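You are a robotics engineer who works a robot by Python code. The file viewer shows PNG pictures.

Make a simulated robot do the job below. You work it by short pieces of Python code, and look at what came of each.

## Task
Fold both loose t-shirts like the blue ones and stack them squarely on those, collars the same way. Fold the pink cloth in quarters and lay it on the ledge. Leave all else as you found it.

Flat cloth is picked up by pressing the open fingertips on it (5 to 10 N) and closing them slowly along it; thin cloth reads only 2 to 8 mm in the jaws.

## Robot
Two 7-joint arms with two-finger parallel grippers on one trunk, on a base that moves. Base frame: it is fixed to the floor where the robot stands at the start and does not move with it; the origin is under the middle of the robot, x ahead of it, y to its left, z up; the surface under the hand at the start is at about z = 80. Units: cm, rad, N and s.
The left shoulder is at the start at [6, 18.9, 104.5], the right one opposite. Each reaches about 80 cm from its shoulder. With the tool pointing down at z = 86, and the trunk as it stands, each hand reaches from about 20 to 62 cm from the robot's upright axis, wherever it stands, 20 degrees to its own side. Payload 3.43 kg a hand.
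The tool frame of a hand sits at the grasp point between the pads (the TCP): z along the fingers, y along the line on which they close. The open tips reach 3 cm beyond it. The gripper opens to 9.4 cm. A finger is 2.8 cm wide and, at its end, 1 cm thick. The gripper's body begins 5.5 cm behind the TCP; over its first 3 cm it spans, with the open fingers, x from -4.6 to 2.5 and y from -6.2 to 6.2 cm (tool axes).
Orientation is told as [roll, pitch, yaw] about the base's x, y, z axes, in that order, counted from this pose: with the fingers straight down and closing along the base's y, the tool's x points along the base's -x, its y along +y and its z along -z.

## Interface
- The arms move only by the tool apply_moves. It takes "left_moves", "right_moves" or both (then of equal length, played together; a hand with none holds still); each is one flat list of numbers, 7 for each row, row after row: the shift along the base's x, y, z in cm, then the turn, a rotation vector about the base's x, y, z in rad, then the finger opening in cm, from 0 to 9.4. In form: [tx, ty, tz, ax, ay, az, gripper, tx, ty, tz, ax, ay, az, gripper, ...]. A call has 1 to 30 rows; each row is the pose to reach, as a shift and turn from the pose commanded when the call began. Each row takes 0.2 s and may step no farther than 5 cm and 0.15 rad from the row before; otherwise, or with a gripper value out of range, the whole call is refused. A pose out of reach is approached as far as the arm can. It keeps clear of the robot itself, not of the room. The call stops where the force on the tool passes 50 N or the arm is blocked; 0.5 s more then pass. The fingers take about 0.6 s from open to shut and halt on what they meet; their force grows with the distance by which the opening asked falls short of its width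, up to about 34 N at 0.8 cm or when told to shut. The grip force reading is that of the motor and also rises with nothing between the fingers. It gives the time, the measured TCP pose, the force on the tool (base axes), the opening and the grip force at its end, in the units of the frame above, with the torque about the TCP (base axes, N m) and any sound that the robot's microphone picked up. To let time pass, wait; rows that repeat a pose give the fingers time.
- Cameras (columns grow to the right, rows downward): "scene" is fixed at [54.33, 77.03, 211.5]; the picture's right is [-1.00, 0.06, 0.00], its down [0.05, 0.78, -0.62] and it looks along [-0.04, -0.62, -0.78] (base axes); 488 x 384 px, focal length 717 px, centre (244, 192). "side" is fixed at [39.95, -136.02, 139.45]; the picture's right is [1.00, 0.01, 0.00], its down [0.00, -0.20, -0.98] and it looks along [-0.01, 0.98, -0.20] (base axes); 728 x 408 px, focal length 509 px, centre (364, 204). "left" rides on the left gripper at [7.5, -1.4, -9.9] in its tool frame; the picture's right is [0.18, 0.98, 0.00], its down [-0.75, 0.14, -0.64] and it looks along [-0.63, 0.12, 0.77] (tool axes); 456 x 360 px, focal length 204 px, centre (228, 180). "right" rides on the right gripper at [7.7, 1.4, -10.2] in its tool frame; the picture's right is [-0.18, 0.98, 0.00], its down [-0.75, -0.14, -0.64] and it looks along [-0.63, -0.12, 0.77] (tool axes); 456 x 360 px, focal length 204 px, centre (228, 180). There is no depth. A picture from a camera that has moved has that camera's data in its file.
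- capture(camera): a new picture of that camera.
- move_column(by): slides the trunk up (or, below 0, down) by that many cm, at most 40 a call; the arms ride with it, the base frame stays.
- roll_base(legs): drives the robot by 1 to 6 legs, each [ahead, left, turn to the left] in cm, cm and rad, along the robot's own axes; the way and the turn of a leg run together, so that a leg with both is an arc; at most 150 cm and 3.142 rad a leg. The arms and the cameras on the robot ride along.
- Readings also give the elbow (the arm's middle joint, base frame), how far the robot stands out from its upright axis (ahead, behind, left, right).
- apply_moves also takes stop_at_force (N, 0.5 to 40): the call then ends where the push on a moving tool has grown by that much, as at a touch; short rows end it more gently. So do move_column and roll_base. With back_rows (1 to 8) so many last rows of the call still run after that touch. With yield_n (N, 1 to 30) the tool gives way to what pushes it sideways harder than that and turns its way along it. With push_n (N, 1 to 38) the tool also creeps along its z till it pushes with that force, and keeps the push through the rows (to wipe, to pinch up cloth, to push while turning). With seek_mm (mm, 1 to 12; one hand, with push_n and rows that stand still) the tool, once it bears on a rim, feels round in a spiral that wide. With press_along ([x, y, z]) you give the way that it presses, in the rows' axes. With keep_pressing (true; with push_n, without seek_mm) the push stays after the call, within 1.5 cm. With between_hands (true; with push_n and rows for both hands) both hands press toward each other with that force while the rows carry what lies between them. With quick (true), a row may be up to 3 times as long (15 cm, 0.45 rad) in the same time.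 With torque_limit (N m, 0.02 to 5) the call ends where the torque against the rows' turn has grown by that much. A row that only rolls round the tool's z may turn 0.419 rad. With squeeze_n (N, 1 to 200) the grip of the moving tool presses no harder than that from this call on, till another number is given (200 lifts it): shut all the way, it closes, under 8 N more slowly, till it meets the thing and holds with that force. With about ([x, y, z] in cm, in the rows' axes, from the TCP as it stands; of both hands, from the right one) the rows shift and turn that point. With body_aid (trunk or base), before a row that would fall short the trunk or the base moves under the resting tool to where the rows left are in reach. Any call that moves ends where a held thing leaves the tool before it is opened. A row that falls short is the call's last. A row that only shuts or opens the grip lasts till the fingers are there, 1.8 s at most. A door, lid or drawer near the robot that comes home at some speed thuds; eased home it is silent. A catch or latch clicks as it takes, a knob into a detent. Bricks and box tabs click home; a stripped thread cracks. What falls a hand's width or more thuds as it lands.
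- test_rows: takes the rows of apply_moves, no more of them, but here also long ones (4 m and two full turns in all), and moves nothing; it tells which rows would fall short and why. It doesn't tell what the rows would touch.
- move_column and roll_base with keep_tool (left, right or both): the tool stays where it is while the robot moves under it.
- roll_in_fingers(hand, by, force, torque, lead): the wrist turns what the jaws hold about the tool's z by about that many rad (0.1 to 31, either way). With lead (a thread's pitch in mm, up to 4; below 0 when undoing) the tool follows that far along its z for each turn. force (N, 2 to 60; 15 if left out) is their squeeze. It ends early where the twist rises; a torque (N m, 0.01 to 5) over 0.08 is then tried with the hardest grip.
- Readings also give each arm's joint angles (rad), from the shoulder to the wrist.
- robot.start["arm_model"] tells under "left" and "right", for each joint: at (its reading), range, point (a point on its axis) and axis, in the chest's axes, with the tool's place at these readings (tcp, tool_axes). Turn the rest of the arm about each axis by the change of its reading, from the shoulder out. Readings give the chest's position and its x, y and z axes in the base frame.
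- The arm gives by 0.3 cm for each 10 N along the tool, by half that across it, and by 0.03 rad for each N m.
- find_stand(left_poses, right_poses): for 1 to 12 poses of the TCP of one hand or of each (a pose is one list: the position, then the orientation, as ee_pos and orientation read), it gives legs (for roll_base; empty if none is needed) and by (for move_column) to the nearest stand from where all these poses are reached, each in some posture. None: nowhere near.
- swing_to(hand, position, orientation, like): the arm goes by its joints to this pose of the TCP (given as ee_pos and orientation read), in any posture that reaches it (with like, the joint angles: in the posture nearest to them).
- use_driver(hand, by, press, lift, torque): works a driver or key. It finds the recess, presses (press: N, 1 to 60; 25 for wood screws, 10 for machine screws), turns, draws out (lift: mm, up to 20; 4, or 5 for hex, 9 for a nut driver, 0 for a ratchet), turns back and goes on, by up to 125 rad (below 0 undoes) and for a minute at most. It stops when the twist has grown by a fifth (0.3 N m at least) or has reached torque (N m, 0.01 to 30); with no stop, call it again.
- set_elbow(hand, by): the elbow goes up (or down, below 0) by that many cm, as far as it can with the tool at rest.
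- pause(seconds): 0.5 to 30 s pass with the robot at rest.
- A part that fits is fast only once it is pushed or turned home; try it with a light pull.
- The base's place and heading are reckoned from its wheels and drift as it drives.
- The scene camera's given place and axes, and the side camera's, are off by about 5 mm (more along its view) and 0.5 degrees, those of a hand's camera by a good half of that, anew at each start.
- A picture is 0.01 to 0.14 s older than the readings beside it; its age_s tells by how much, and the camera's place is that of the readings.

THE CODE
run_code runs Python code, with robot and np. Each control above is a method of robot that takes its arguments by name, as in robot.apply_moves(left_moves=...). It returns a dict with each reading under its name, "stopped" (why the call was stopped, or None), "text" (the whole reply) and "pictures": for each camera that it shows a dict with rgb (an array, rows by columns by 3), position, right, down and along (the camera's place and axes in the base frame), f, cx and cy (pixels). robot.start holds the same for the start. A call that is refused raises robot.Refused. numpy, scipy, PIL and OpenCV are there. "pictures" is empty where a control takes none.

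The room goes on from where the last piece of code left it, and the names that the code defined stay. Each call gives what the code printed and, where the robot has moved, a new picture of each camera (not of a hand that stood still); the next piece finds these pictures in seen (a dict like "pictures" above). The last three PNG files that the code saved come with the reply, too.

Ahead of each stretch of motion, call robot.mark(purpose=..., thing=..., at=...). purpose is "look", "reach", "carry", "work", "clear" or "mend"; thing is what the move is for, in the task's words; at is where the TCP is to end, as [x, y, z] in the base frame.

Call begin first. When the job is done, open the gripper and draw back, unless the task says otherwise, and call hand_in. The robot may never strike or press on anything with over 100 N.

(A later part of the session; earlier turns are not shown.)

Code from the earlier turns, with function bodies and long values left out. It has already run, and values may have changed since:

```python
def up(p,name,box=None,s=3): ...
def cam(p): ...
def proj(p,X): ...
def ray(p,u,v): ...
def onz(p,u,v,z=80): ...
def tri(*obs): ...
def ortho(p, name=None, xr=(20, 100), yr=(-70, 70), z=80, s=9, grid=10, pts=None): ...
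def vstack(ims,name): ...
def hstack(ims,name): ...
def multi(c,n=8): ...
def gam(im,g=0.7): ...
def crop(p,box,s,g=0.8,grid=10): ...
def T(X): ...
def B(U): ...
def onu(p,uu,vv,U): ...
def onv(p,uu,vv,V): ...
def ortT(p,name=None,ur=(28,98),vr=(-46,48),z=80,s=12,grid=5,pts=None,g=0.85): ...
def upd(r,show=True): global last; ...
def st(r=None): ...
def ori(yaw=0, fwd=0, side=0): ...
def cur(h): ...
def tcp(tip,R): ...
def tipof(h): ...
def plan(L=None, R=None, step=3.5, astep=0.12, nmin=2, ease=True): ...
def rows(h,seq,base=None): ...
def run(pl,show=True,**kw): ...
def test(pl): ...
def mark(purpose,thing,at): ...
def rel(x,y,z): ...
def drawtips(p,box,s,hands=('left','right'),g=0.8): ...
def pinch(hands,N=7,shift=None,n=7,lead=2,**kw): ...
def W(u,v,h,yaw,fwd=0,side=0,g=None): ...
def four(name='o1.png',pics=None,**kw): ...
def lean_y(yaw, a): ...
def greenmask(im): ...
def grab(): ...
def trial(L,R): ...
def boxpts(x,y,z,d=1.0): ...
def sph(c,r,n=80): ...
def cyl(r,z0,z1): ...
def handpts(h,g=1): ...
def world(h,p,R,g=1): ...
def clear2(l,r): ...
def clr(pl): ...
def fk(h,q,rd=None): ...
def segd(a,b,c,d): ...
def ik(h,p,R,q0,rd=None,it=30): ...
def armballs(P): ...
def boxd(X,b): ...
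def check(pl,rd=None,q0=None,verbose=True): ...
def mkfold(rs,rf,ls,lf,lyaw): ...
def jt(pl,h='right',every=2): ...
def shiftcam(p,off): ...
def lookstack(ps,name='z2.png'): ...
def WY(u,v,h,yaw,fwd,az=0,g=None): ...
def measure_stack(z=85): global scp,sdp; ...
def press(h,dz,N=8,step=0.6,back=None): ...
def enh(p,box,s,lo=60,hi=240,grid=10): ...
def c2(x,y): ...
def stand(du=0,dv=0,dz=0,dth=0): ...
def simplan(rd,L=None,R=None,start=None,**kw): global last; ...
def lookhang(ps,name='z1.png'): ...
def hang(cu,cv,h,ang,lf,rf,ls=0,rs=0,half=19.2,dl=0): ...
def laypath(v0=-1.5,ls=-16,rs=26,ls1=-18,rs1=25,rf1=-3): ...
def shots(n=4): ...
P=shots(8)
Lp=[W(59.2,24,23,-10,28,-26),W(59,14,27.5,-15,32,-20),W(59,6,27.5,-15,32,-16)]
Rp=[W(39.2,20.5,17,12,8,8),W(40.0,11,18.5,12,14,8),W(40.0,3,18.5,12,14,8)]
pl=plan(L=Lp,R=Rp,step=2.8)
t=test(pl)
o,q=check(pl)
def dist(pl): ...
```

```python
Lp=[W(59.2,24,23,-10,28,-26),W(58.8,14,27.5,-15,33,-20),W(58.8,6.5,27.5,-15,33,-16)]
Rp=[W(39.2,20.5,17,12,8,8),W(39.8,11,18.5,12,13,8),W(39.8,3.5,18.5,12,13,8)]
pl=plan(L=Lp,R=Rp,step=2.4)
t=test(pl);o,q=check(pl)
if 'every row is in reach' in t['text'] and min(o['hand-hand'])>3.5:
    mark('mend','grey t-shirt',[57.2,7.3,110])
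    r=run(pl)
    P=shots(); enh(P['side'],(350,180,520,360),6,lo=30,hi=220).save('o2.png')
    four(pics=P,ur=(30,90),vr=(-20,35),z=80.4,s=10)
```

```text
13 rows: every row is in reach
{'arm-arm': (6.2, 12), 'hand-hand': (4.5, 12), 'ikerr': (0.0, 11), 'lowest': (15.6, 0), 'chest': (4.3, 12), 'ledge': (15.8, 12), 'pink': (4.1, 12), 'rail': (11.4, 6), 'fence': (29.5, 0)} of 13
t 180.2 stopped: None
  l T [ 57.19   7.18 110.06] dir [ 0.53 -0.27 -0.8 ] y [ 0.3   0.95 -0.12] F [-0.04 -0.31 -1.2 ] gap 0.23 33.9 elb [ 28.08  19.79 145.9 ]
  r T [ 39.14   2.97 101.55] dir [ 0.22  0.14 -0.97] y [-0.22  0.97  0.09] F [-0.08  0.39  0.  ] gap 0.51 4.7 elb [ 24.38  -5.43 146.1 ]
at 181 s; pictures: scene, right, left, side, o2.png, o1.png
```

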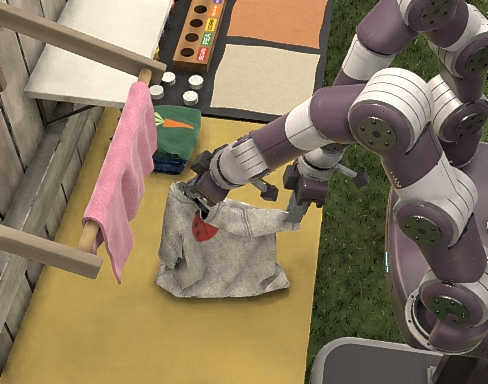

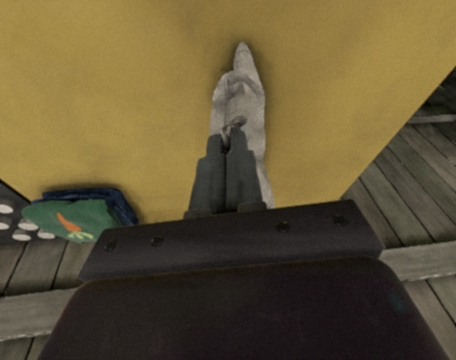

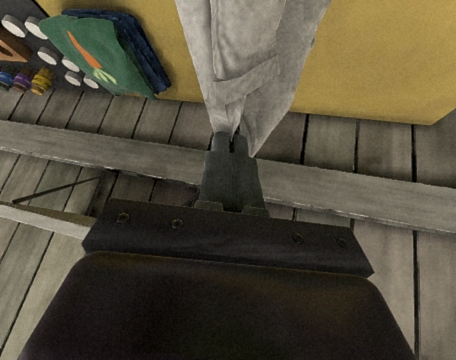

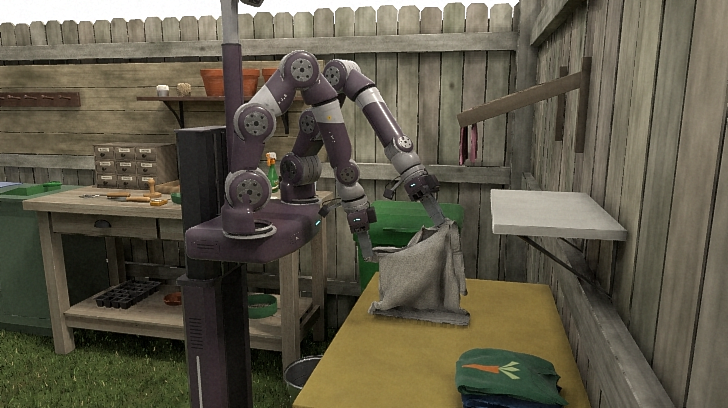

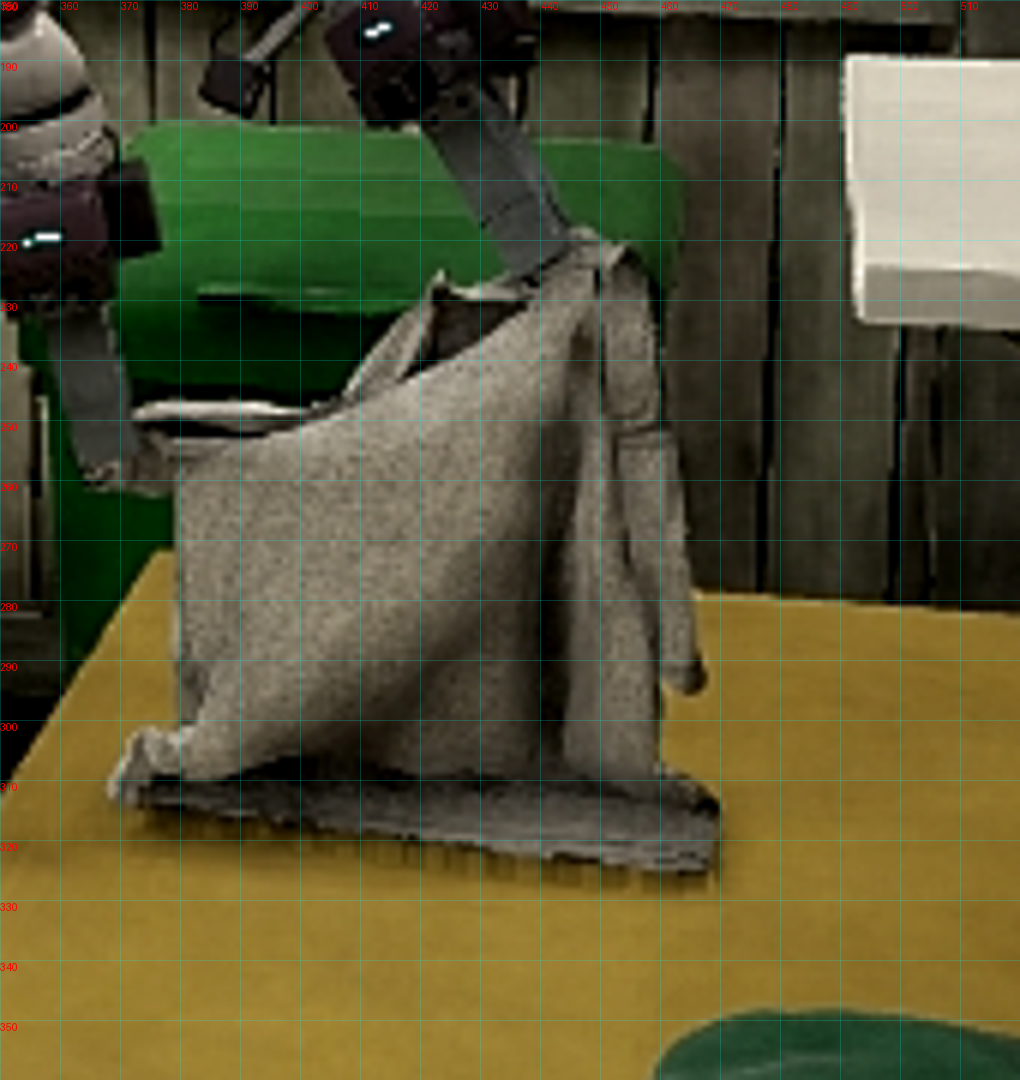

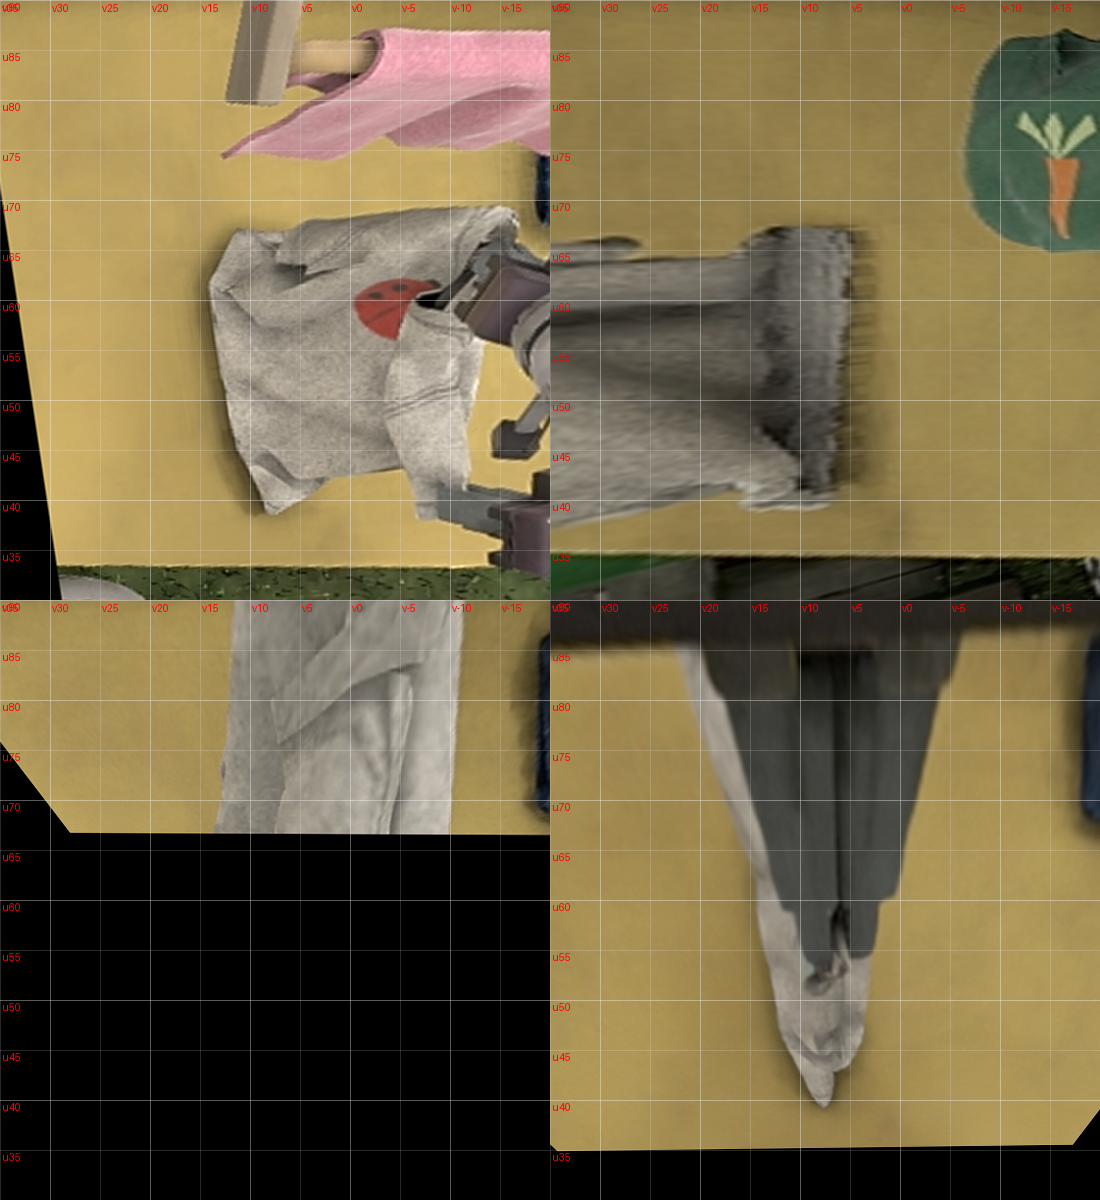

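```python
Lp=[W(58.3,3.5,33,-15,38,-16),W(58.0,-4,35.5,-15,42,-14),W(58.2,-7,35.5,-15,42,-14)]
Rp=[W(39.5,0.8,23.6,12,15,8),W(39.3,-6.3,25.8,12,16,8),W(39.5,-9.3,25.8,12,16,8)]
pl=plan(L=Lp,R=Rp,step=2.4)
t=test(pl);o,q=check(pl)
print(dist(pl)); print(np.round(o['hand-hand'],1),np.round(o['arm-arm'],1),np.round(o['pink'],1),np.round(o['chest'],1)); print(q)
Lq=[W(58.6,-1,31,-15,38,-18),W(59,12,21.5,-12,30,-24),W(59.2,24,11.5,-6,22,-32),W(59.3,32,4.2,0,19,-38),W(59.3,34.6,1.8,0,18,-40)]
Rq=[W(40,-4,21.3,12,15,8),W(40.6,6.3,12.5,14,11,7),W(41,15.4,5.2,18,6,6),W(41.2,21.5,2.0,22,3,5),W(41.3,23.6,1.2,24,2,4)]
o,q2=simplan(stand(),L=Lq,R=Rq,start=q,step=2.8)
print(np.round(o['hand-hand'],1),np.round(o['arm-arm'],1),np.round(o['pink'],1),np.round(o['ikerr'],1))
```

```text
9 rows: every row is in reach
{'arm-arm': (5.0, 7), 'hand-hand': (2.8, 7), 'ikerr': (0.0, 8), 'lowest': (19.2, 0), 'chest': (4.5, 0), 'ledge': (10.5, 8), 'pink': (3.9, 0), 'rail': (8.7, 5), 'fence': (30.3, 0)} of 9
[21.2, 21.2, 21.2, 21.2, 21.2, 21.2, 21.2, 21.2, 21.2]
[4.5 4.2 3.9 3.6 3.3 3.  2.8 2.8 2.8] [6.2 6.  5.8 5.6 5.3 5.2 5.1 5.  5.1] [ 3.9  4.4  5.1  5.8  6.5  7.7  9.2 10.8 11.6] [4.5 5.  5.6 6.2 6.7 7.  7.1 7.2 7.3]
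{'left': array([-0.75,  0.62, -0.35,  1.93, -0.96,  0.36,  1.3 ]), 'right': array([ 0.04, -0.2 ,  0.35,  2.42,  0.46,  0.33, -0.66])}
{'arm-arm': (5.2, 0), 'hand-hand': (3.0, 0), 'ikerr': (0.1, 14), 'lowest': (0.7, 20), 'chest': (4.6, 4), 'ledge': (10.4, 0), 'pink': (4.9, 5), 'rail': (9.8, 1), 'fence': (29.0, 20)} of 21
[ 3.   3.6  4.1  4.6  5.   5.4  5.9  6.3  6.8  7.2  7.7  8.2  8.7  9.2  9.7 10.1 10.6 11.  11.4 11.8 12.1] [ 5.2  5.5  6.   6.3  6.7  7.1  7.5  8.   8.5  8.9  9.5 10.  10.5 11.1 11.2 10.8 10.4 10.1  9.8  9.4  9.2] [10.5  8.4  6.6  5.6  4.9  4.9  5.5  6.2  6.9  7.8  8.7  8.9  8.9  9.1  9.1  9.5 10.1 11.1 12.4 13.9 14.7] [0.  0.  0.  0.  0.  0.  0.  0.  0.  0.  0.  0.  0.  0.  0.1 0.  0.  0.  0.  0.  0. ]
at 181 s; pictures: scene, side
```

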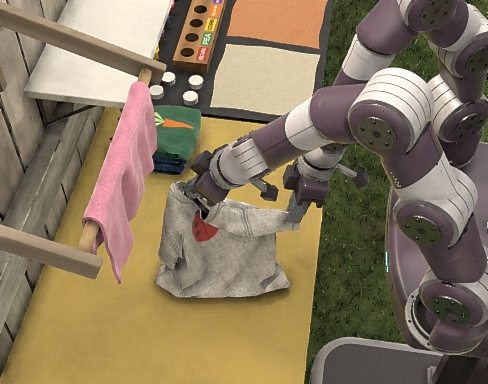

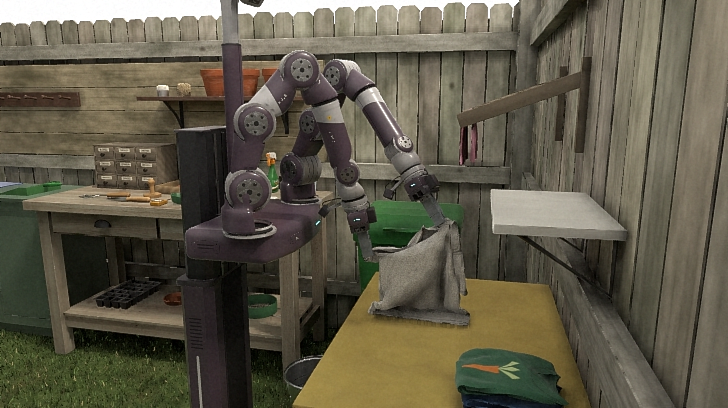

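```python
Lp=[W(58.3,3.5,33,-16,35,-16),W(58.0,-3,36,-18,35,-15),W(58.2,-6,36,-18,35,-15)]
Rp=[W(39.5,0.8,23.6,12,15,8),W(39.3,-5.3,26.2,12,16,8),W(39.5,-8.3,26.2,12,16,8)]
pl=plan(L=Lp,R=Rp,step=2.4)
t=test(pl);o,q=check(pl)
if 'every row is in reach' in t['text'] and min(o['hand-hand'])>3.5 and min(o['pink'])>2:
    mark('mend','grey t-shirt',[56.6,-5.3,118.4])
    r=run(pl)
    P=shots(); enh(P['side'],(330,170,500,360),6,lo=30,hi=220).save('o2.png')
    enh(P['scene'],(130,90,360,320),5,lo=30,hi=240).save('o3.png')
```

```text
8 rows: every row is in reach
{'arm-arm': (6.0, 6), 'hand-hand': (4.3, 6), 'ikerr': (0.0, 1), 'lowest': (19.3, 0), 'chest': (4.5, 0), 'ledge': (10.3, 7), 'pink': (3.9, 0), 'rail': (7.3, 5), 'fence': (30.3, 0)} of 8
t 183.7 stopped: None
  l T [ 56.46  -5.3  118.39] dir [ 0.57 -0.23 -0.79] y [ 0.32  0.95 -0.05] F [-0.06 -0.22 -1.7 ] gap 0.23 34.1 elb [ 25.56  15.34 145.9 ]
  r T [ 38.7   -8.6  109.07] dir [ 0.27  0.14 -0.95] y [-0.22  0.97  0.08] F [-0.04  0.2  -0.6 ] gap 0.51 4.9 elb [ 14.68 -11.82 148.9 ]
at 185 s; pictures: scene, right, left, side, o2.png, o3.png
```

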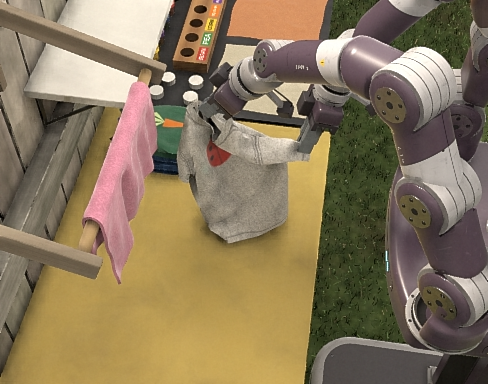

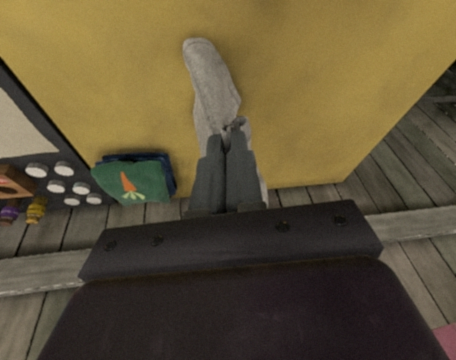

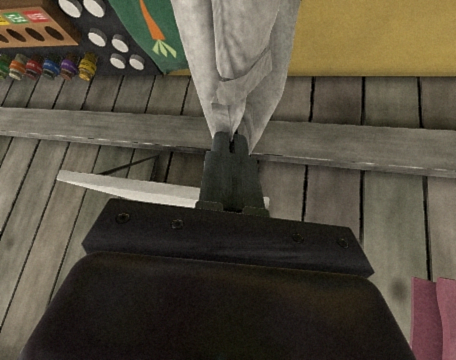

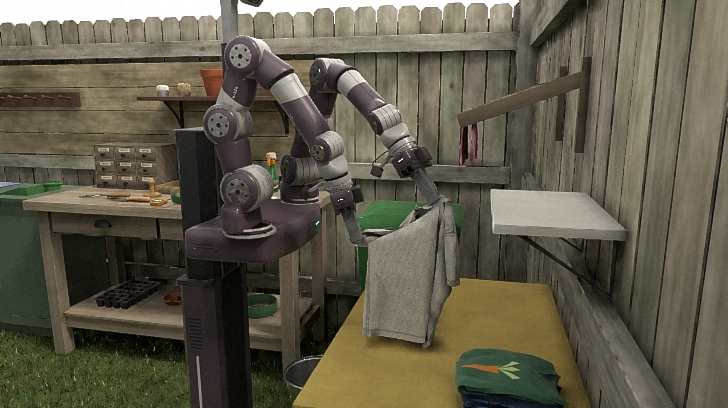

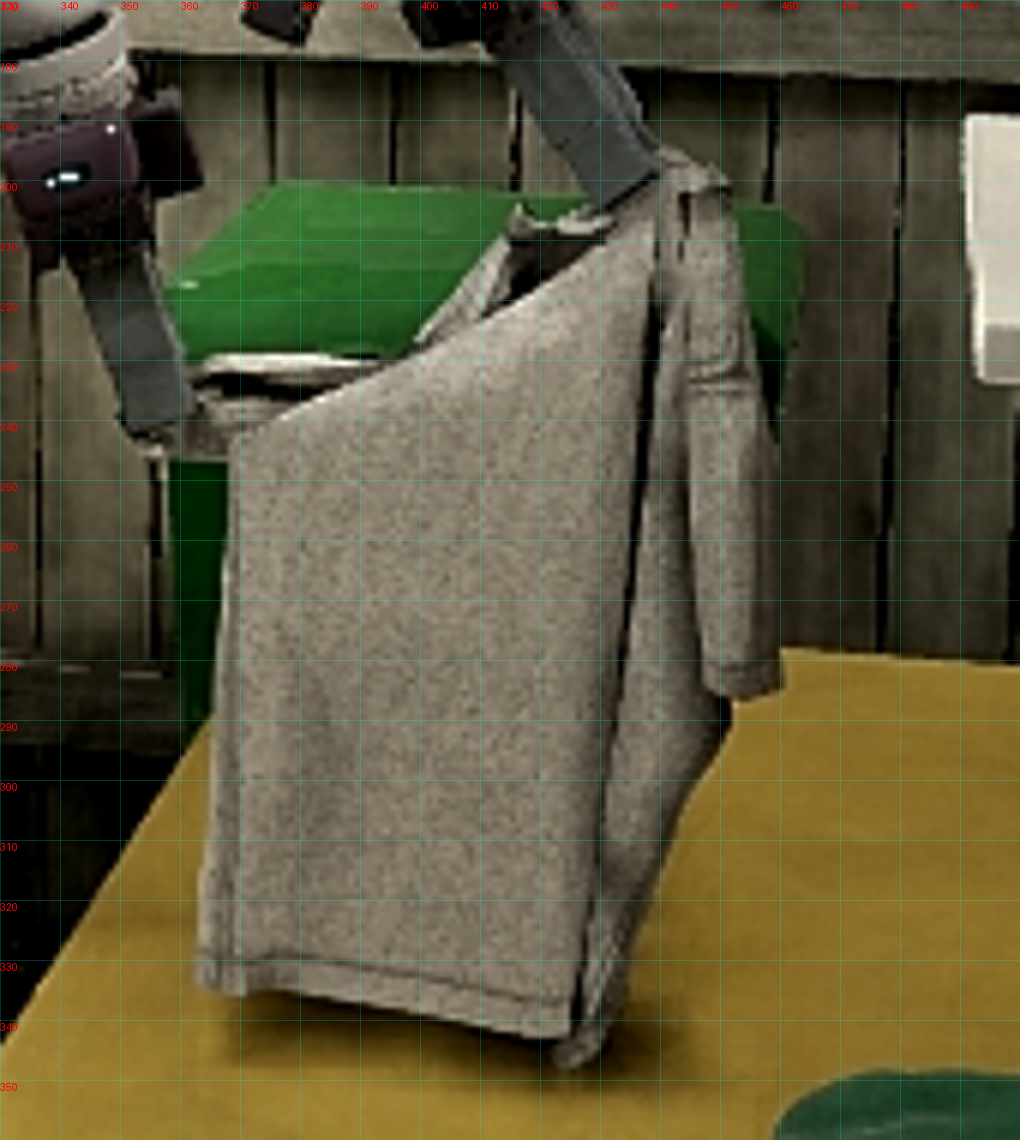

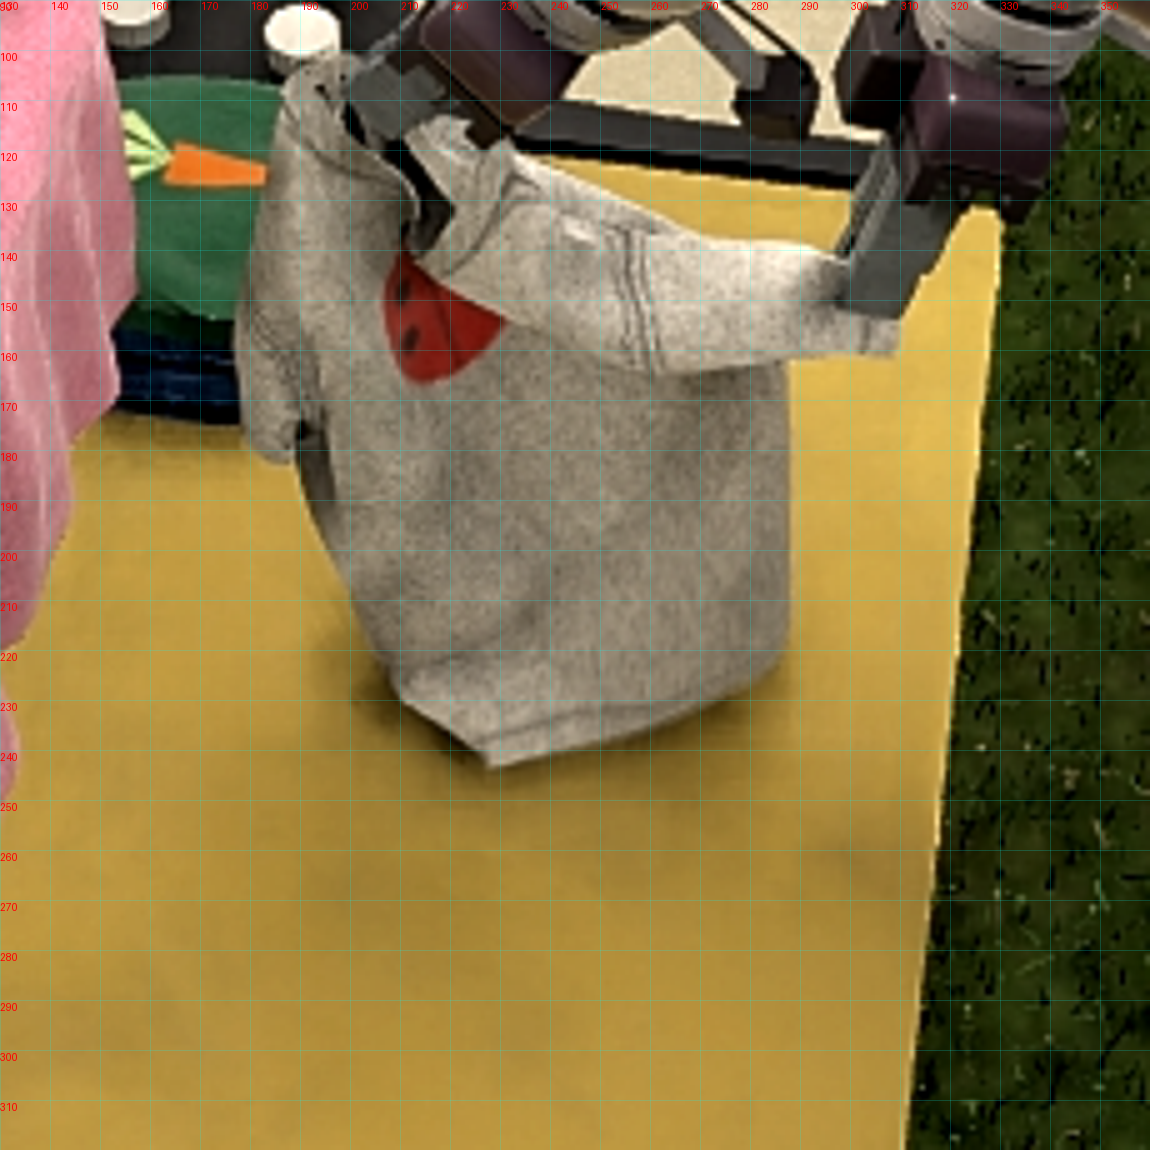

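```python
S=P['side'];C=P['scene']
for a,b in [((426,348),(208,229)),((364,334),(285,222)),((451,288),(190,186)),((456,286),(183,182)),((425,343),(228,243)),((410,335),(228,243))]:
    X,e=tri((S,*a),(C,*b)); print(a,b,T(X).round(1),e)
for z in (80.3,81.5,83): print(z,[T(onz(C,*p,z=z)).round(1) for p in [(228,243),(208,229),(250,237),(272,229),(285,221)]])
enh(P['right'],(150,20,300,220),6,lo=20,hi=200).save('o1.png')
enh(P['side'],(400,270,470,360),12,lo=10,hi=160).save('o2.png')
enh(P['scene'],(170,160,300,260),10,lo=30,hi=220).save('o3.png')
```

```text
(426, 348) (208, 229) [57.8 -5.6 78.4] [0.84, 0.84]
(364, 334) (285, 222) [41.5 -7.9 81.4] [0.1, 0.1]
(451, 288) (190, 186) [62.2 -4.9 94.2] [0.4, 0.4]
(456, 286) (183, 182) [63.5 -5.1 95. ] [0.24, 0.24]
(425, 343) (228, 243) [55.  -2.6 77.9] [1.42, 1.42]
(410, 335) (228, 243) [52.9 -1.7 79.4] [0.48, 0.48]
80.3 [array([53.3, -1.1, 80.3]), array([58.4, -4.2, 80.3]), array([48.7, -3.4, 80.3]), array([44.1, -6.3, 80.3]), array([41.5, -9. , 80.3])]
81.5 [array([53.1, -0.3, 81.5]), array([58.2, -3.4, 81.5]), array([48.6, -2.6, 81.5]), array([44. , -5.5, 81.5]), array([41.4, -8.1, 81.5])]
83 [array([52.9,  0.7, 83. ]), array([57.9, -2.3, 83. ]), array([48.4, -1.6, 83. ]), array([44. , -4.4, 83. ]), array([41.4, -7. , 83. ])]
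at 185 s; pictures: o1.png, o2.png, o3.png
```

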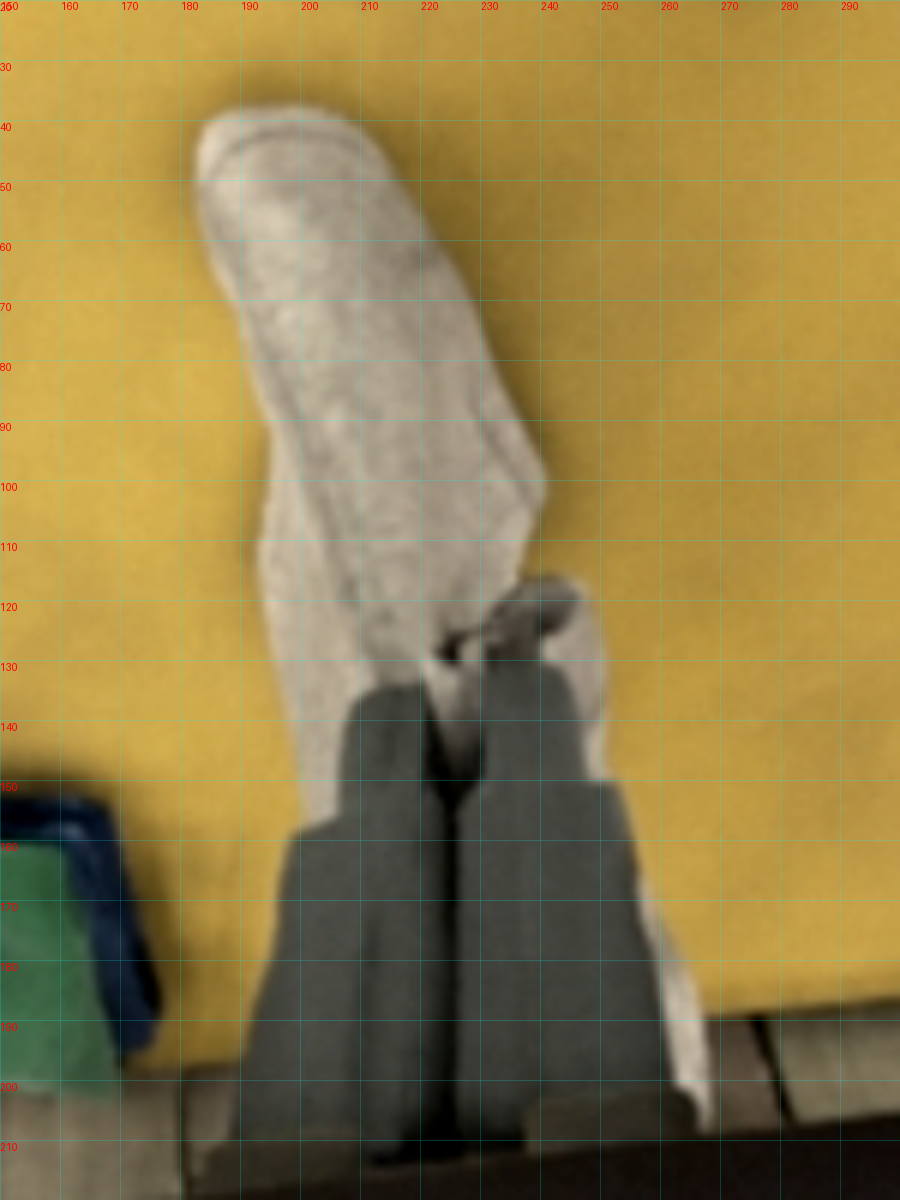

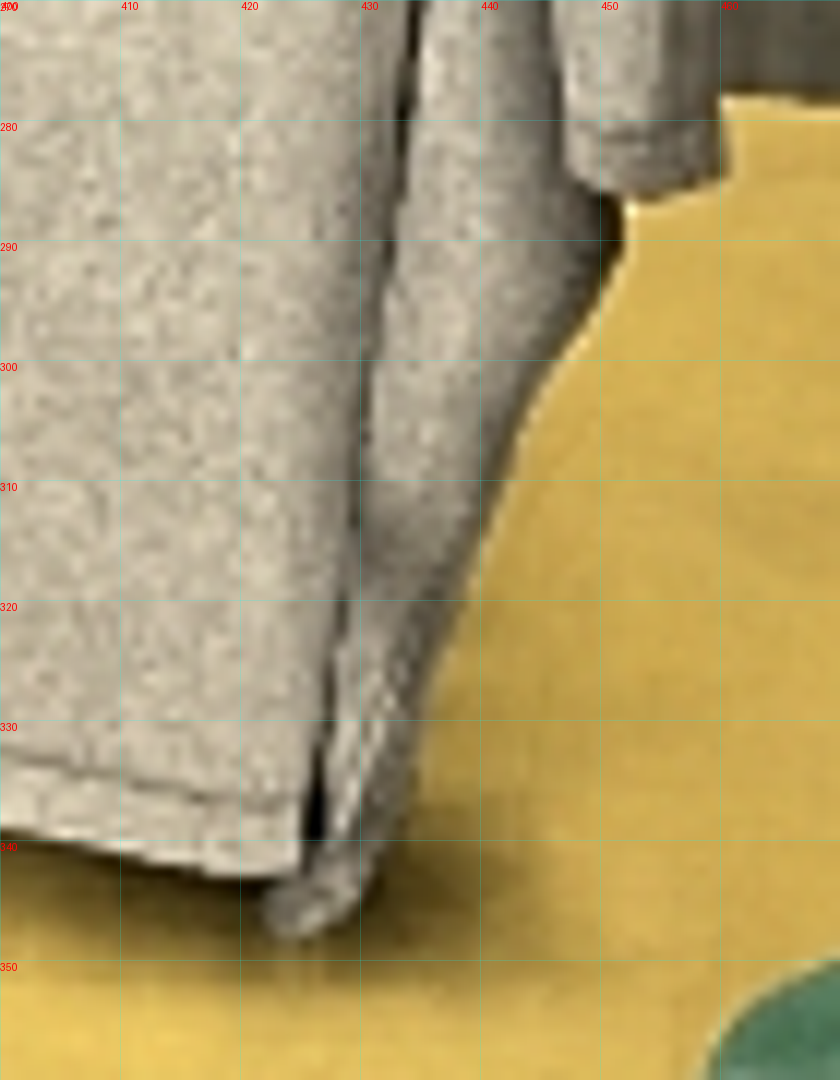

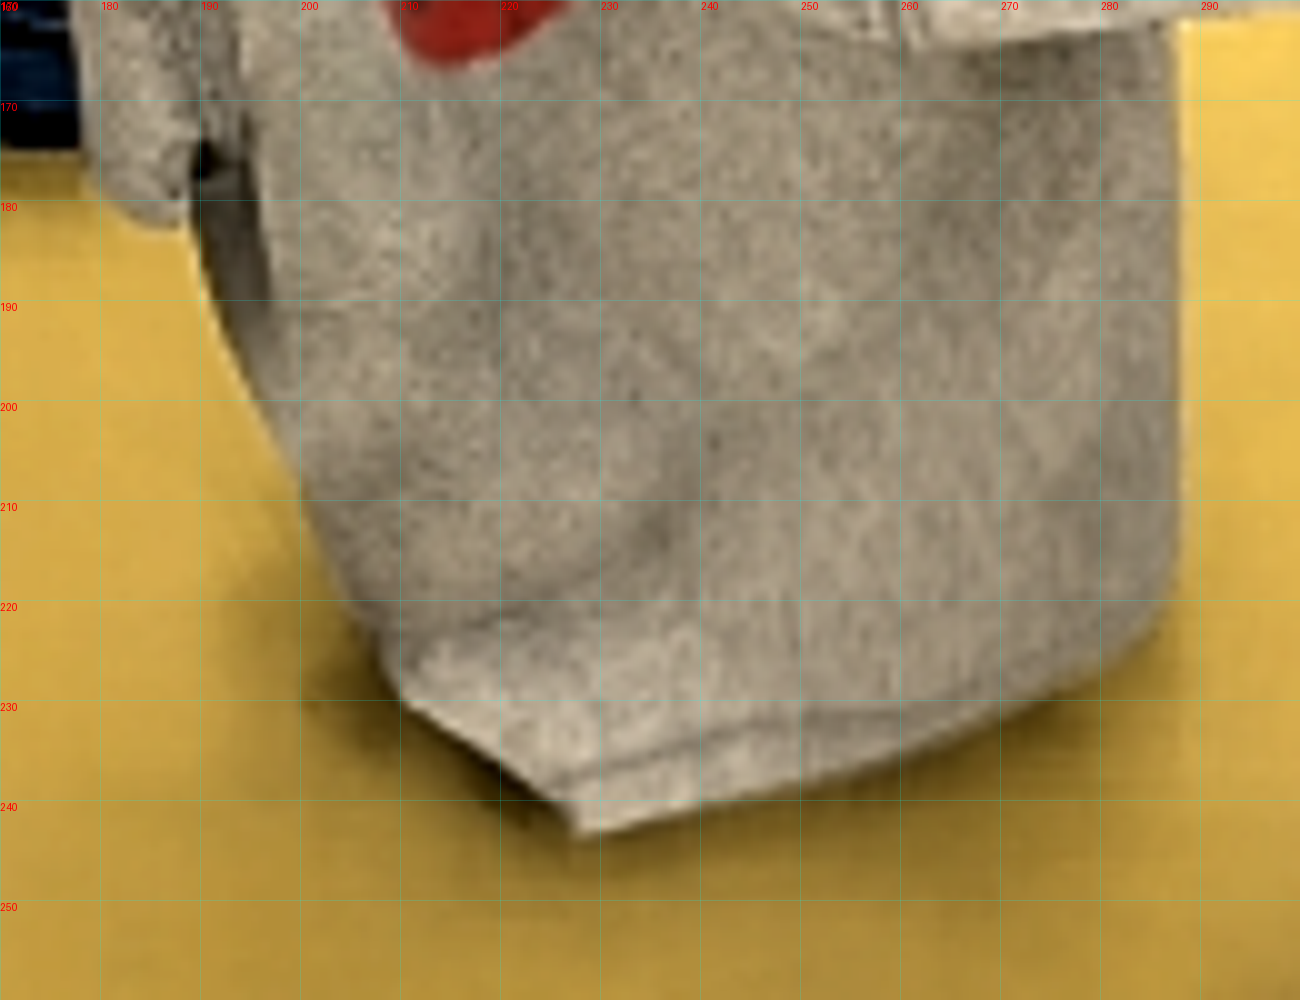

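```python
Lp=[W(60.5,-5.5,38.6,-18,36,-15),W(64.6,-4.5,39,-18,37,-15)]
Rp=[W(41.9,-7.8,28.7,12,16,8),W(46.0,-6.8,29.1,12,17,8)]
pl=plan(L=Lp,R=Rp,step=2.2)
t=test(pl);o,q=check(pl); print(dist(pl))
if 'every row is in reach' in t['text'] and min(o['hand-hand'])>3.5 and min(o['pink'])>2 and min(o['rail'])>1.5 and min(o['ledge'])>3:
    mark('mend','grey t-shirt',[62.8,-3.8,121.4])
    r=run(pl)
    P=shots(); enh(P['side'],(350,170,520,360),6,lo=30,hi=220).save('o2.png')
    enh(P['scene'],(110,70,340,300),5,lo=30,hi=240).save('o3.png')
```

```text
5 rows: every row is in reach
{'arm-arm': (5.9, 1), 'hand-hand': (4.1, 4), 'ikerr': (0.0, 0), 'lowest': (26.5, 0), 'chest': (8.4, 0), 'ledge': (4.1, 4), 'pink': (6.4, 4), 'rail': (1.9, 4), 'fence': (24.5, 4)} of 5
[21.2, 21.2, 21.2, 21.2, 21.2]
t 186.3 stopped: None
  l T [ 62.74  -3.76 121.43] dir [ 0.6  -0.25 -0.76] y [ 0.32  0.94 -0.05] F [-0.29 -0.06 -1.5 ] gap 0.23 33.6 elb [ 28.33  15.76 144.49]
  r T [ 45.04  -7.18 112.04] dir [ 0.29  0.14 -0.95] y [-0.22  0.97  0.07] F [-0.04  0.2   0.  ] gap 0.51 4.9 elb [ 18.38 -11.42 149.29]
at 188 s; pictures: scene, right, left, side, o2.png, o3.png
```

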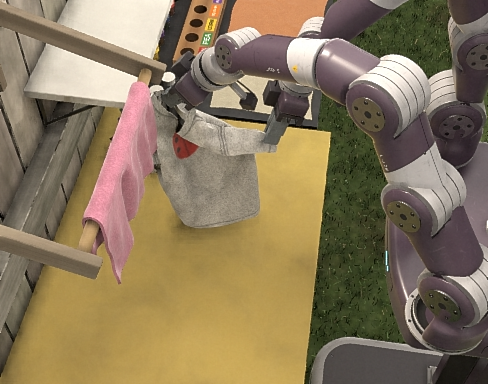

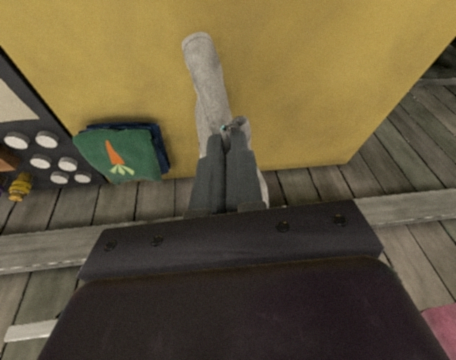

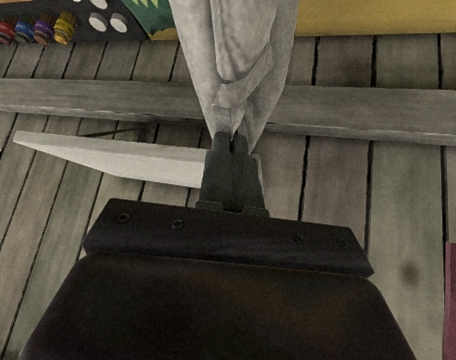

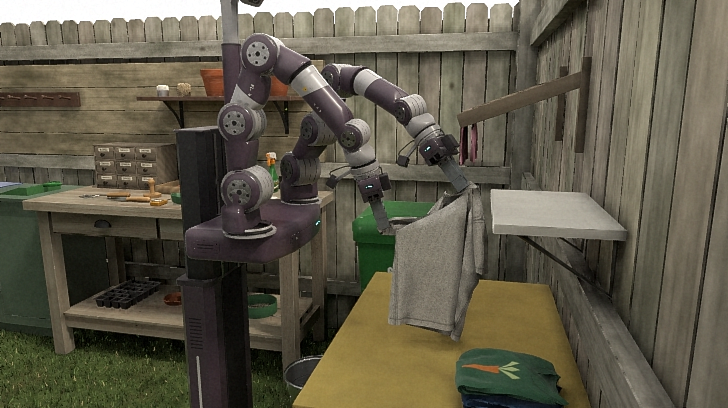

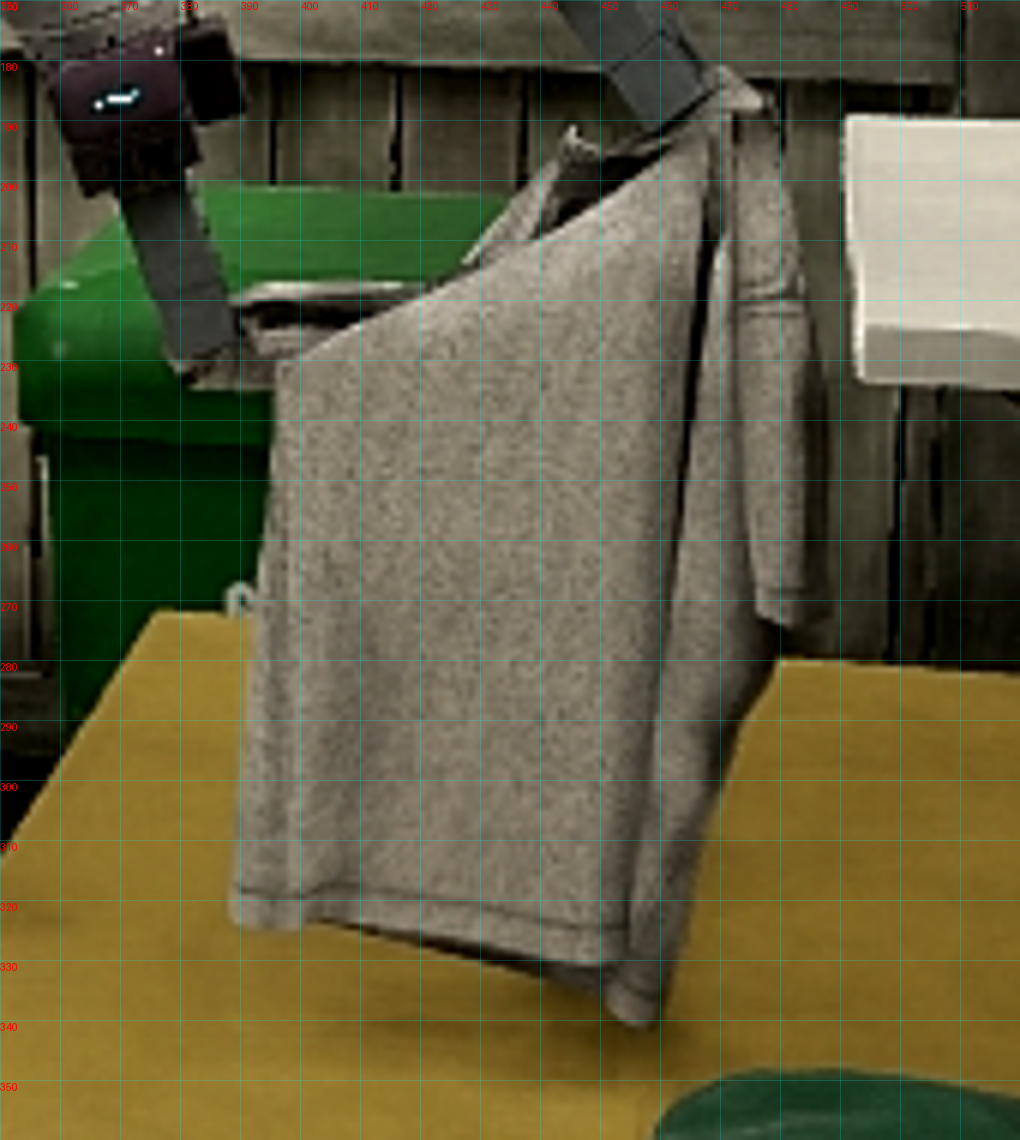

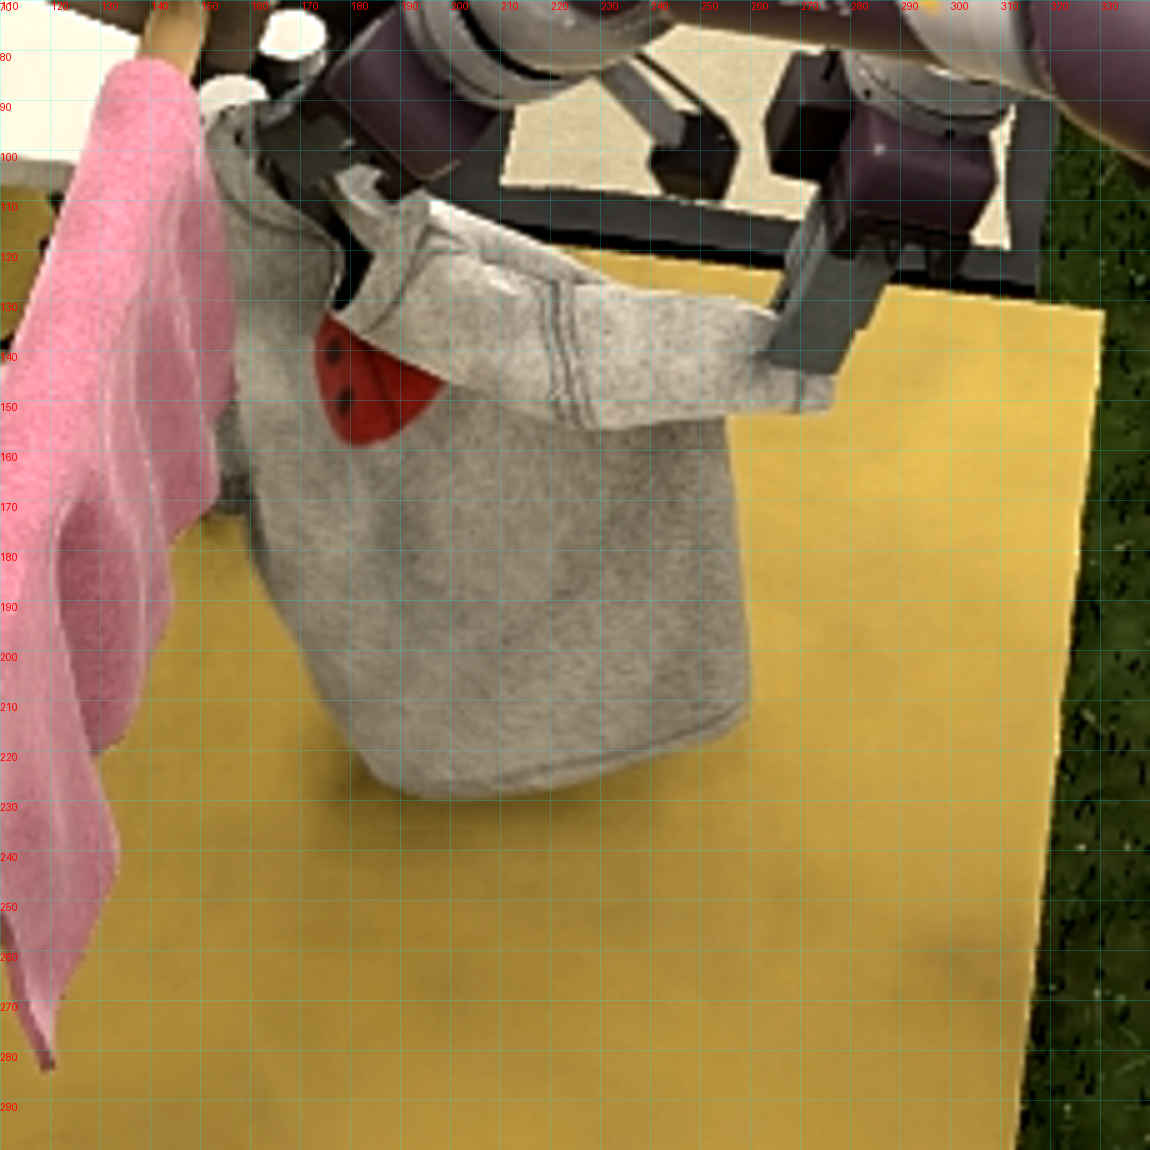

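```python
Lp=[W(63,-3.5,36,-18,36,-15),W(59.8,0,31,-17,34,-17),W(58,6.5,25.5,-14,31,-21),W(57.6,13,20.5,-12,28,-24)]
Rp=[W(44.4,-5.8,26.1,12,16,8),W(41.2,-2.8,21.3,12,14,8),W(39.4,2.5,16.2,12,12,8),W(39.0,7.3,12,14,10,7)]
pl=plan(L=Lp,R=Rp,step=2.4)
t=test(pl);o,q=check(pl); print(dist(pl))
if 'every row is in reach' in t['text'] and min(o['hand-hand'])>3.5 and min(o['pink'])>2 and min(o['rail'])>1.5 and min(o['chest'])>3:
    mark('mend','grey t-shirt',[56.2,14.2,103])
    r=run(pl)
    P=shots(); enh(P['side'],(350,190,520,360),6,lo=30,hi=220).save('o2.png')
    four(pics=P,ur=(30,90),vr=(-20,35),z=80.4,s=10)
```

```text
13 rows: every row is in reach
{'arm-arm': (5.9, 1), 'hand-hand': (4.1, 0), 'ikerr': (0.0, 6), 'lowest': (11.7, 12), 'chest': (4.1, 9), 'ledge': (4.5, 0), 'pink': (4.2, 4), 'rail': (2.9, 0), 'fence': (25.0, 0)} of 13
[21.2, 21.2, 21.2, 21.2, 21.2, 21.2, 21.2, 21.2, 21.2, 21.2, 21.2, 21.2, 21.2]
t 191.6 stopped: None
  l T [ 56.26  14.25 102.97] dir [ 0.46 -0.39 -0.8 ] y [ 0.28  0.92 -0.29] F [-0.39 -0.08 -1.1 ] gap 0.23 33.9 elb [ 27.96  24.25 139.09]
  r T [38.5   6.95 95.09] dir [ 0.17  0.12 -0.98] y [-0.24  0.97  0.08] F [ 0.22 -0.06 -0.5 ] gap 0.51 4.8 elb [ 27.62  -0.97 140.89]
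at 192 s; pictures: scene, right, left, side, o2.png, o1.png
```

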